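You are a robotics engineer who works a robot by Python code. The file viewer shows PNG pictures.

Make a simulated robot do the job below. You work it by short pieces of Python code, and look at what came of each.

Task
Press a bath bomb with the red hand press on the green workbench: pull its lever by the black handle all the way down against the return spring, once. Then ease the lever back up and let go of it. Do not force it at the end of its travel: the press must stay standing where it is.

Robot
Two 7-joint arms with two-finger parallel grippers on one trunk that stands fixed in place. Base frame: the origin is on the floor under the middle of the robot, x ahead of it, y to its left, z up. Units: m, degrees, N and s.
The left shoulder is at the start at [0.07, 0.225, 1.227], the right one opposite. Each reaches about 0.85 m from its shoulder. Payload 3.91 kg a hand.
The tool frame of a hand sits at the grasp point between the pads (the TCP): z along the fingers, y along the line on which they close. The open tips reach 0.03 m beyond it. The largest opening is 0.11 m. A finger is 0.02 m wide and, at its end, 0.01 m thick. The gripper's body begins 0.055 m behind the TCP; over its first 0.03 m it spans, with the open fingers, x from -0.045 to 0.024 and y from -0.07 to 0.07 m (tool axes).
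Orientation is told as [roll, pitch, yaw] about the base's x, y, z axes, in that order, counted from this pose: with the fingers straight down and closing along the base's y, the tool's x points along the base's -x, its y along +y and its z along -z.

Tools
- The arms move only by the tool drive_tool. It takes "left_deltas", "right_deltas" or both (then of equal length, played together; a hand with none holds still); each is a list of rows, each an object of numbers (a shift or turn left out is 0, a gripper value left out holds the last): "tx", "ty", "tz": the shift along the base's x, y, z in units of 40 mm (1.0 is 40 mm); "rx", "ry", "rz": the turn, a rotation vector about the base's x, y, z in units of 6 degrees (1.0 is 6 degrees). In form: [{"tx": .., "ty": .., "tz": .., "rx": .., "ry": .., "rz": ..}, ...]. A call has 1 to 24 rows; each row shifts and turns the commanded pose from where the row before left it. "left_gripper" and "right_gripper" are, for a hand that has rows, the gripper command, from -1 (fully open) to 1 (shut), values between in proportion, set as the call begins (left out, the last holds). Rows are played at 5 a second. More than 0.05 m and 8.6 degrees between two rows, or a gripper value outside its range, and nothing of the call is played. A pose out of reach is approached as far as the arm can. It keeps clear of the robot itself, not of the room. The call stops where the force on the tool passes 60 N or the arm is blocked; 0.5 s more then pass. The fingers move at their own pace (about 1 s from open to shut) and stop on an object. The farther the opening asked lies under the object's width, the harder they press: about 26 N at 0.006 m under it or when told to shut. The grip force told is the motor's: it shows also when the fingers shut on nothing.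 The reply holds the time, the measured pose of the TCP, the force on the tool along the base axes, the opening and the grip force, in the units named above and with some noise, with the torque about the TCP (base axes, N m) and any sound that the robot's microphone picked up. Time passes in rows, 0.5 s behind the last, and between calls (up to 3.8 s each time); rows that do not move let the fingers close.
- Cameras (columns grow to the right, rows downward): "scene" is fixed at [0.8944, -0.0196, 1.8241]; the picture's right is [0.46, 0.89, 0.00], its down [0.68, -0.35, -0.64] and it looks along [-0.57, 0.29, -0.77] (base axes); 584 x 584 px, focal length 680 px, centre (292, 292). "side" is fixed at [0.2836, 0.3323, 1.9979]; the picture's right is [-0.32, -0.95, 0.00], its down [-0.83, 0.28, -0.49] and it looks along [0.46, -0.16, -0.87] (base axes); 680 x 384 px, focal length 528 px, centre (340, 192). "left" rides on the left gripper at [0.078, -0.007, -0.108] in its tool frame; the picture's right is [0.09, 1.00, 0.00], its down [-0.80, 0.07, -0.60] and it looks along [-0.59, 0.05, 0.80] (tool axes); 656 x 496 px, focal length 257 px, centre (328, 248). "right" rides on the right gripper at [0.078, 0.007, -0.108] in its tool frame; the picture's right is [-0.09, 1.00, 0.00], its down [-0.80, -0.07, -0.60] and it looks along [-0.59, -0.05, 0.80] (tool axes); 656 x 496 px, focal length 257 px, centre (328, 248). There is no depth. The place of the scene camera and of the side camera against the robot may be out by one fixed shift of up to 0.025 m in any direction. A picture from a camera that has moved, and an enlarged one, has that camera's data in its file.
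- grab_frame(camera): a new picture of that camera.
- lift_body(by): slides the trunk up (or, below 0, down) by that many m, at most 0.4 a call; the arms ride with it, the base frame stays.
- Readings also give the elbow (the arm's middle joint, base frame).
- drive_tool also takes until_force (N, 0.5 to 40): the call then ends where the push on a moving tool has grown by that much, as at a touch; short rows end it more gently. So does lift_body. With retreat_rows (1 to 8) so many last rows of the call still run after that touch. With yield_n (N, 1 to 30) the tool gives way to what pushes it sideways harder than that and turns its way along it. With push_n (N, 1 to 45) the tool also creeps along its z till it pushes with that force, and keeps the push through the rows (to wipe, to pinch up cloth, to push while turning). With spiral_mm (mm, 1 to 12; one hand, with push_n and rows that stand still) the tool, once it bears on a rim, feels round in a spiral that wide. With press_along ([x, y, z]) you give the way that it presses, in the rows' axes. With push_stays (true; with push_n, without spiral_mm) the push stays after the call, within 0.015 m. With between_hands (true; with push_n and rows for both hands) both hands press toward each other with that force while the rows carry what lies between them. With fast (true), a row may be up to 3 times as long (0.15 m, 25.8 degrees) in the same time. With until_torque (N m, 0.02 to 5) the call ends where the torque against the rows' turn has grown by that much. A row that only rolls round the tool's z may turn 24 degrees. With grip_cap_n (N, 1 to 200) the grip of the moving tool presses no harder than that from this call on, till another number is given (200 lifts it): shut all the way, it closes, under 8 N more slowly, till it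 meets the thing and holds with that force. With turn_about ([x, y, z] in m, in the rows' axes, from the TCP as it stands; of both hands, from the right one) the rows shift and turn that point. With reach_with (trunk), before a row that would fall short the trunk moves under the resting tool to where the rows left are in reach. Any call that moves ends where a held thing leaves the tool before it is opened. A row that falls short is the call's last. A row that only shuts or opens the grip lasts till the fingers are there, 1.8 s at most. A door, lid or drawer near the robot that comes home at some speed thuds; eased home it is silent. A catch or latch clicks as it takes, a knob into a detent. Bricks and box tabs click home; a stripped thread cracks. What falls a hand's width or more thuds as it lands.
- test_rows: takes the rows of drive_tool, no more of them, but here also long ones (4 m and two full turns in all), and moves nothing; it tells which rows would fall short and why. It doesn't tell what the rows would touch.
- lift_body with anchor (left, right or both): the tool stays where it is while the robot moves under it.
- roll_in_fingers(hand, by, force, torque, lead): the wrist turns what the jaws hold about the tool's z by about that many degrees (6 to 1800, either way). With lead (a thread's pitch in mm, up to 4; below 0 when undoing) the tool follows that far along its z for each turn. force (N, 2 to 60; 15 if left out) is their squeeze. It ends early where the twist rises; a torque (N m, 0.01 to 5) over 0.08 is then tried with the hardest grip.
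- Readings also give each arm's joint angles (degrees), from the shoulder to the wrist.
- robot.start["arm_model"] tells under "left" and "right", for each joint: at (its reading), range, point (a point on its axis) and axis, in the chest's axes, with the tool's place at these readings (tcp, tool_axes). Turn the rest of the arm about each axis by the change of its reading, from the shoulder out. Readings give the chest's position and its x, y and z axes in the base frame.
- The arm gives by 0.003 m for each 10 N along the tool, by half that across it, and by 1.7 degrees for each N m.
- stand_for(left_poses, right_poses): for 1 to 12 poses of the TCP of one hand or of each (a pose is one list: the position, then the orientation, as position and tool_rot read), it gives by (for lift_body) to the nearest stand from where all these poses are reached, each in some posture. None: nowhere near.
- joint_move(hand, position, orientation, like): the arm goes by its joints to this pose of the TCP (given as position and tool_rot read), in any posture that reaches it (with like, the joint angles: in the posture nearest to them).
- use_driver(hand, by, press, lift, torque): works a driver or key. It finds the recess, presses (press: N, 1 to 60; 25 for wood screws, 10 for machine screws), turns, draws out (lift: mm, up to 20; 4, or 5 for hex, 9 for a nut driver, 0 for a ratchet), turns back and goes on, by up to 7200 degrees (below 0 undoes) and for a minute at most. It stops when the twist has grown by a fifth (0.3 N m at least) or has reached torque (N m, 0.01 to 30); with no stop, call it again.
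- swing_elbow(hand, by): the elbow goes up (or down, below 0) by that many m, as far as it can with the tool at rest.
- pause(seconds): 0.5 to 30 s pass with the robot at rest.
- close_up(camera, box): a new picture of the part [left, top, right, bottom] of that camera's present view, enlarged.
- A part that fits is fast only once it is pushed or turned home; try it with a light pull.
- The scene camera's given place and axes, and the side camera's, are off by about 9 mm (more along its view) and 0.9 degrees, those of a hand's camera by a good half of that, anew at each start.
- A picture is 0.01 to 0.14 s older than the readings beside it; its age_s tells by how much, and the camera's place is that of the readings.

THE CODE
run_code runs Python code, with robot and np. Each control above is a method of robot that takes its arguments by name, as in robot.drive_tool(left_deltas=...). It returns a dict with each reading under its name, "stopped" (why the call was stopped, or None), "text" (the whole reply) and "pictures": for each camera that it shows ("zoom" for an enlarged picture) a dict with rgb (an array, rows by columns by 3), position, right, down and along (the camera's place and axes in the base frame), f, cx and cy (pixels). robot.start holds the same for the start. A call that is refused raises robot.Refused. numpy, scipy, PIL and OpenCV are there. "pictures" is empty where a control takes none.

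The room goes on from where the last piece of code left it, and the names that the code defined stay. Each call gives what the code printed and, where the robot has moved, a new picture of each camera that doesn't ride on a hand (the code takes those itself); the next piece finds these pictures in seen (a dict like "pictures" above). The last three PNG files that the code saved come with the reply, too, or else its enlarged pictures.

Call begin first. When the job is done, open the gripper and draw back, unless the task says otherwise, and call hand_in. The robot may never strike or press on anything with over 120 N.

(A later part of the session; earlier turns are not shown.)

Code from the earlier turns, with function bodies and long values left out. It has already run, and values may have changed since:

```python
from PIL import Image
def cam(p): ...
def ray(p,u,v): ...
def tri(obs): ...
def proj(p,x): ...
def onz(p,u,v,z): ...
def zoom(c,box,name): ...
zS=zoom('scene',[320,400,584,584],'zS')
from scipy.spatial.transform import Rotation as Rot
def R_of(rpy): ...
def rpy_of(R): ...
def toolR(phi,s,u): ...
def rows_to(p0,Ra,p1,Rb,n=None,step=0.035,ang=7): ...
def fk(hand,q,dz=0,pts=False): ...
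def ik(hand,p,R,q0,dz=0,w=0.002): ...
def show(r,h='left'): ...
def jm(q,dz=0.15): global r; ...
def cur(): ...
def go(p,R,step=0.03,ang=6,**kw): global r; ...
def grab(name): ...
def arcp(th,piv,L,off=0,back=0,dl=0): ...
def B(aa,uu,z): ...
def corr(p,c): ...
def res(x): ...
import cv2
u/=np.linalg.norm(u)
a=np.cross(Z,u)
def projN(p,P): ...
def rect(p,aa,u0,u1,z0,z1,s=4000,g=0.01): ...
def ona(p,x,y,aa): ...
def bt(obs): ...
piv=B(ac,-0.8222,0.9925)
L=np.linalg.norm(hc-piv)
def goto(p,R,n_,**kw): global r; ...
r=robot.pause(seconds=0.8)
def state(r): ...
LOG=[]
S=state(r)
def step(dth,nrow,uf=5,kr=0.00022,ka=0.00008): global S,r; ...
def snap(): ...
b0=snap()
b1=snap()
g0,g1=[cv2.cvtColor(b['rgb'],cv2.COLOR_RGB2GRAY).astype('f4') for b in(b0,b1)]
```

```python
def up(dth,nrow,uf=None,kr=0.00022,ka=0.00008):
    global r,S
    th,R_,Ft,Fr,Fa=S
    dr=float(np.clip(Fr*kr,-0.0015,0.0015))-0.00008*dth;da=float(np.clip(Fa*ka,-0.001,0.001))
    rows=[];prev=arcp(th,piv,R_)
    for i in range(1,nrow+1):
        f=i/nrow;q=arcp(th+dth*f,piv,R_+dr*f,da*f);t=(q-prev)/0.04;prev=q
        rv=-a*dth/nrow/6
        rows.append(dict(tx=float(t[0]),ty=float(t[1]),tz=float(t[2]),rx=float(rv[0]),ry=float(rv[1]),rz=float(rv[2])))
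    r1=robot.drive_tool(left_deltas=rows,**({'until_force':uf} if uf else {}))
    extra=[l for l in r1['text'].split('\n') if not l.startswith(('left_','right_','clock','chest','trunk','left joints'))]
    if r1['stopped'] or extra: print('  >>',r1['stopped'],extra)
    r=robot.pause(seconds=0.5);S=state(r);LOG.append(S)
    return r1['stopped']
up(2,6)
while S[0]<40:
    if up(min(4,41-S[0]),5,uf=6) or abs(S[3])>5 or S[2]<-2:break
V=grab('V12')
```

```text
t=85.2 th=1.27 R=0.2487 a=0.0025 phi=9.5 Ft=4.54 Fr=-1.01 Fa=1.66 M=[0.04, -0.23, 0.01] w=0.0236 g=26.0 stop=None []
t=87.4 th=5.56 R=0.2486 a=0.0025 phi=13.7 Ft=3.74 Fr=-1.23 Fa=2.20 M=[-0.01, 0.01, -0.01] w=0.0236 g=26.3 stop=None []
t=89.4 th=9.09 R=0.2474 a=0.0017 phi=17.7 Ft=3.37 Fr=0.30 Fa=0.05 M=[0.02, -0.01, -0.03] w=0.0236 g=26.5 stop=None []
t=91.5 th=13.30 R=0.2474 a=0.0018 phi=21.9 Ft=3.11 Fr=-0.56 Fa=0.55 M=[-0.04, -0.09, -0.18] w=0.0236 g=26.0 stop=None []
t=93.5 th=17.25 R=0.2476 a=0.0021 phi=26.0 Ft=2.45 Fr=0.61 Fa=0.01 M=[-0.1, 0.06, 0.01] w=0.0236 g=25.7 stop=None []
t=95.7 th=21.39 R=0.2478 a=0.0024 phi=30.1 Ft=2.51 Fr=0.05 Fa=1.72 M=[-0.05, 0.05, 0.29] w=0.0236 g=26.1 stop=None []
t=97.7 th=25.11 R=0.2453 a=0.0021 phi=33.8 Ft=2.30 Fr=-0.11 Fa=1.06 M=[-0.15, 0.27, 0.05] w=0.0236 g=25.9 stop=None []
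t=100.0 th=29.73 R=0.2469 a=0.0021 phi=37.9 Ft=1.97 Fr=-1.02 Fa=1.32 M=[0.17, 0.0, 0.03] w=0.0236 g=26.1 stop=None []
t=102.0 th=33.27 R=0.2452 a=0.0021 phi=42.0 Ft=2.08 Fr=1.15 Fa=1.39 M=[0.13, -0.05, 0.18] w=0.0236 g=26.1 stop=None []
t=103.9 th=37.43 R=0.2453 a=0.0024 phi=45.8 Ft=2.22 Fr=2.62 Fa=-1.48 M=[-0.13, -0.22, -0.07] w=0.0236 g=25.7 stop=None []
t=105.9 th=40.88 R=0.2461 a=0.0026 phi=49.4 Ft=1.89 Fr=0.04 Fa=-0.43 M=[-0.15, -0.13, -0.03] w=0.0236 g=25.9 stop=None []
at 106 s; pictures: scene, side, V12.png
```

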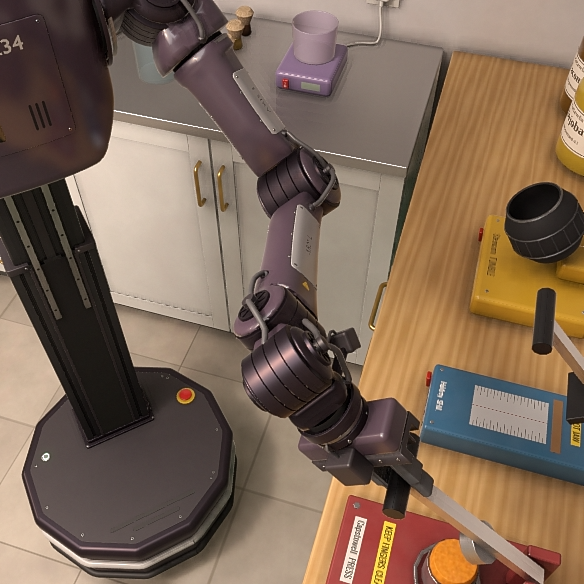

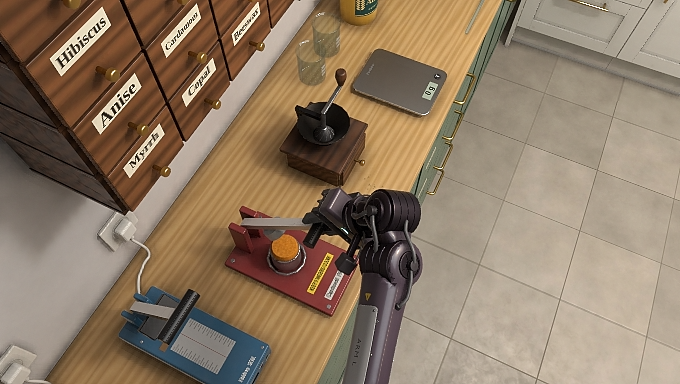

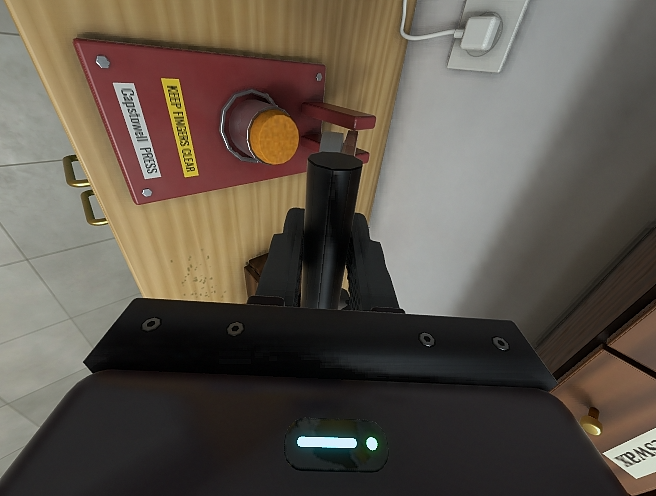

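```python
up(3.5,6,uf=4)
up(min(2.2,46.8-S[0]),6,uf=3)
for i in range(4):
    if S[2]<0.4 or S[0]>47.6:break
    if up(0.3,2,uf=3):break
```

```text
t=108.1 th=44.27 R=0.2447 a=0.0020 phi=52.8 Ft=1.85 Fr=-0.20 Fa=0.05 M=[0.01, 0.03, 0.0] w=0.0236 g=26.3 stop=None []
t=110.0 th=46.52 R=0.2463 a=0.0025 phi=54.9 Ft=1.18 Fr=0.48 Fa=-1.12 M=[0.1, 0.12, 0.1] w=0.0236 g=25.8 stop=None []
t=111.2 th=46.73 R=0.2461 a=0.0014 phi=55.3 Ft=1.22 Fr=-0.06 Fa=-0.21 M=[-0.12, -0.03, -0.09] w=0.0236 g=25.9 stop=None []
t=112.4 th=46.96 R=0.2448 a=0.0025 phi=55.6 Ft=1.59 Fr=-0.41 Fa=-0.27 M=[0.01, 0.01, 0.03] w=0.0236 g=26.2 stop=None []
  >> stopped in row 2 (left hand): the force on the tool changed by as much as was asked; the commanded pose now lies on the row's line, as far along as the tool got ["stopped in row 2 (left hand): the force on the tool changed by as much as was asked; the commanded pose now lies on the row's line, as far along as the tool got"]
t=114.4 th=47.52 R=0.2449 a=0.0020 phi=56.2 Ft=0.11 Fr=0.26 Fa=-0.83 M=[-0.06, -0.06, 0.0] w=0.0236 g=25.8 stop=None []
at 114 s; pictures: scene, side
```

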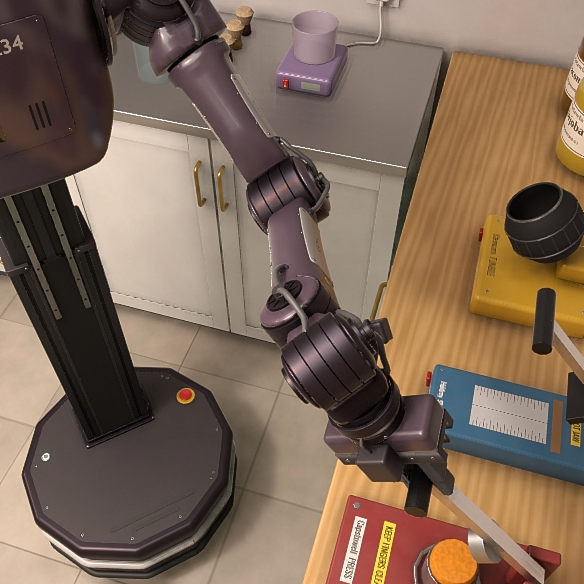

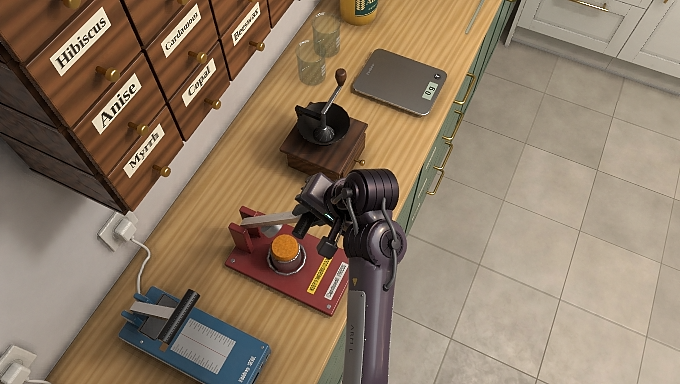

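```python
r=robot.drive_tool(left_deltas=[dict()]*3,left_gripper=0.4);state(r)
r=robot.drive_tool(left_deltas=[dict()]*4,left_gripper=-0.4);state(r)
pp,RR=cur()
go(pp-0.07*RR[:,2],RR,step=0.012,until_force=6)
go(B(0.22,-0.66,1.31),toolR(42,-1,u),step=0.02,left_gripper=-1)
go([0.56,0.29,1.40],Rot.from_euler('z',-20,degrees=True).as_matrix()@toolR(25,-1,u),step=0.025)
r=robot.pause(seconds=1)
fin=zoom('side',[205,180,375,325],'fin')
finS=robot.close_up(camera='scene',box=[320,400,584,584])['pictures']['zoom']
Image.fromarray(np.hstack([zS['rgb'],finS['rgb']])).save('cmpS.png')
```

```text
t=115.5 th=47.51 R=0.2448 a=0.0023 phi=56.3 Ft=-0.36 Fr=0.00 Fa=-0.10 M=[-0.03, -0.02, 0.0] w=0.0325 g=0.0 stop=None []
t=117.1 th=47.53 R=0.2451 a=0.0028 phi=55.9 Ft=0.13 Fr=-0.05 Fa=-0.03 M=[0.01, 0.0, -0.02] w=0.0774 g=0.2 stop=None []
{'stopped': None, 'clock': 120.4, 'left_position': [0.6496, 0.2213, 1.2304], 'left_tool_rot': [34.1, 0.7, -45.4], 'left_ft_force': [0.4, 0.1, 0.1], 'left_moment': [0.0, 0.01, 0.0], 'left_grip_width': 0.0774, 'left_gripper_force': 0.1, 'left_joint angles': [48.0, 17.6, -34.1, 86.6, 16.8, -108.5, -41.8], 'left_elbow': [0.2969, 0.3077, 1.225], "left joints allow a turn about the tool's z of": [180.0, 0.0], 'chest position': [0.0059, -0.0001, 1.4073]}
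{'stopped': None, 'clock': 122.7, 'left_position': [0.6233, 0.3099, 1.31], 'left_tool_rot': [47.8, 0.1, -45.1], 'left_ft_force': [0.2, 1.7, 0.5], 'left_moment': [0.0, 0.01, -0.01], 'left_grip_width': 0.1099, 'left_gripper_force': 0.1, 'left_joint angles': [46.7, 32.4, -30.6, 101.4, 13.9, -107.8, -43.6], 'left_elbow': [0.2667, 0.3775, 1.2427], "left joints allow a turn about the tool's z of": [170.0, 0.0], 'chest position': [0.0057, 0.0005, 1.4073]}
{'stopped': None, 'clock': 124.3, 'left_position': [0.562, 0.2887, 1.4007], 'left_tool_rot': [65.1, -0.3, -65.2], 'left_ft_force': [-0.4, 0.3, -0.1], 'left_moment': [0.01, 0.02, 0.03], 'left_grip_width': 0.1099, 'left_gripper_force': 0.1, 'left_joint angles': [37.3, 36.5, -19.7, 125.9, 15.0, -99.9, -60.2], 'left_elbow': [0.2337, 0.3983, 1.2228], "left joints allow a turn about the tool's z of": [150.0, -20.0], 'chest position': [0.0052, 0.0014, 1.4069]}
fin (384, 680, 3) {'position': array([0.2836, 0.3323, 1.9979]), 'right': array([-0.3205, -0.9472,  0.    ]), 'down': array([-0.8276,  0.28  , -0.4865]), 'along': array([ 0.4609, -0.156 , -0.8737]), 'f': 1397.0, 'cx': 472.4, 'cy': 31.8, 'age_s': 0.097}
at 125 s; pictures: scene, side, fin.png, cmpS.png
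```

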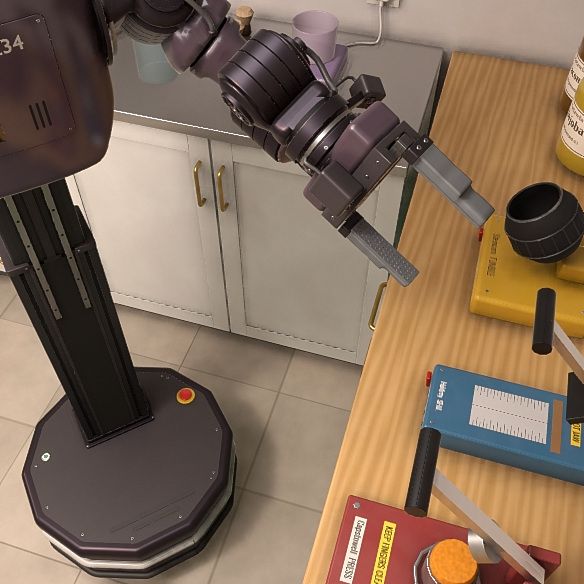

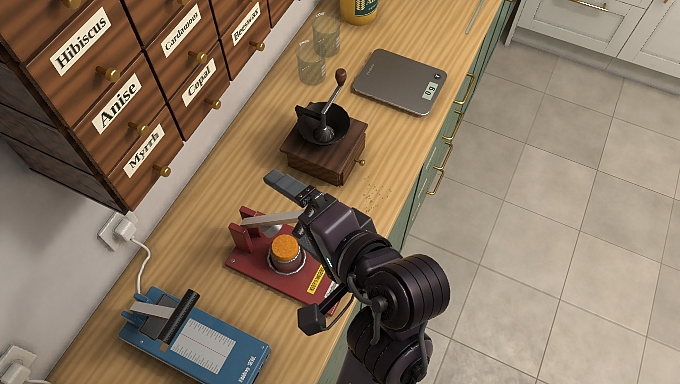

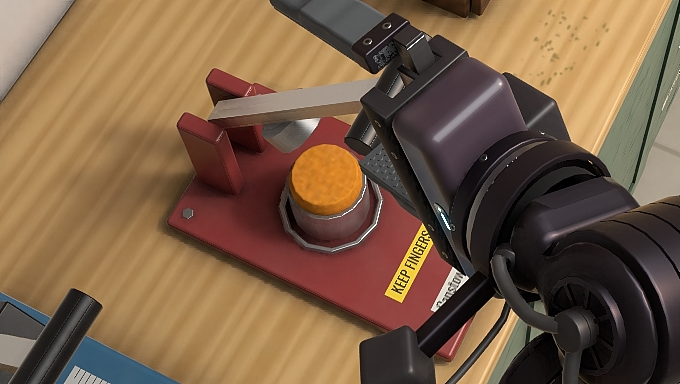

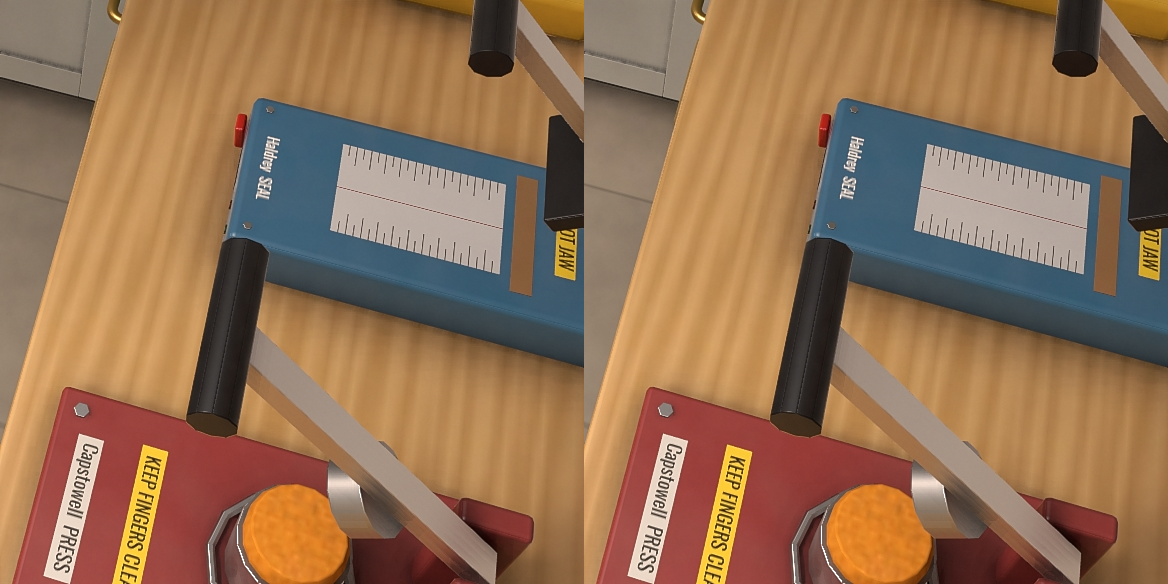

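Request:
hand_in()

```text
Handed in.
```

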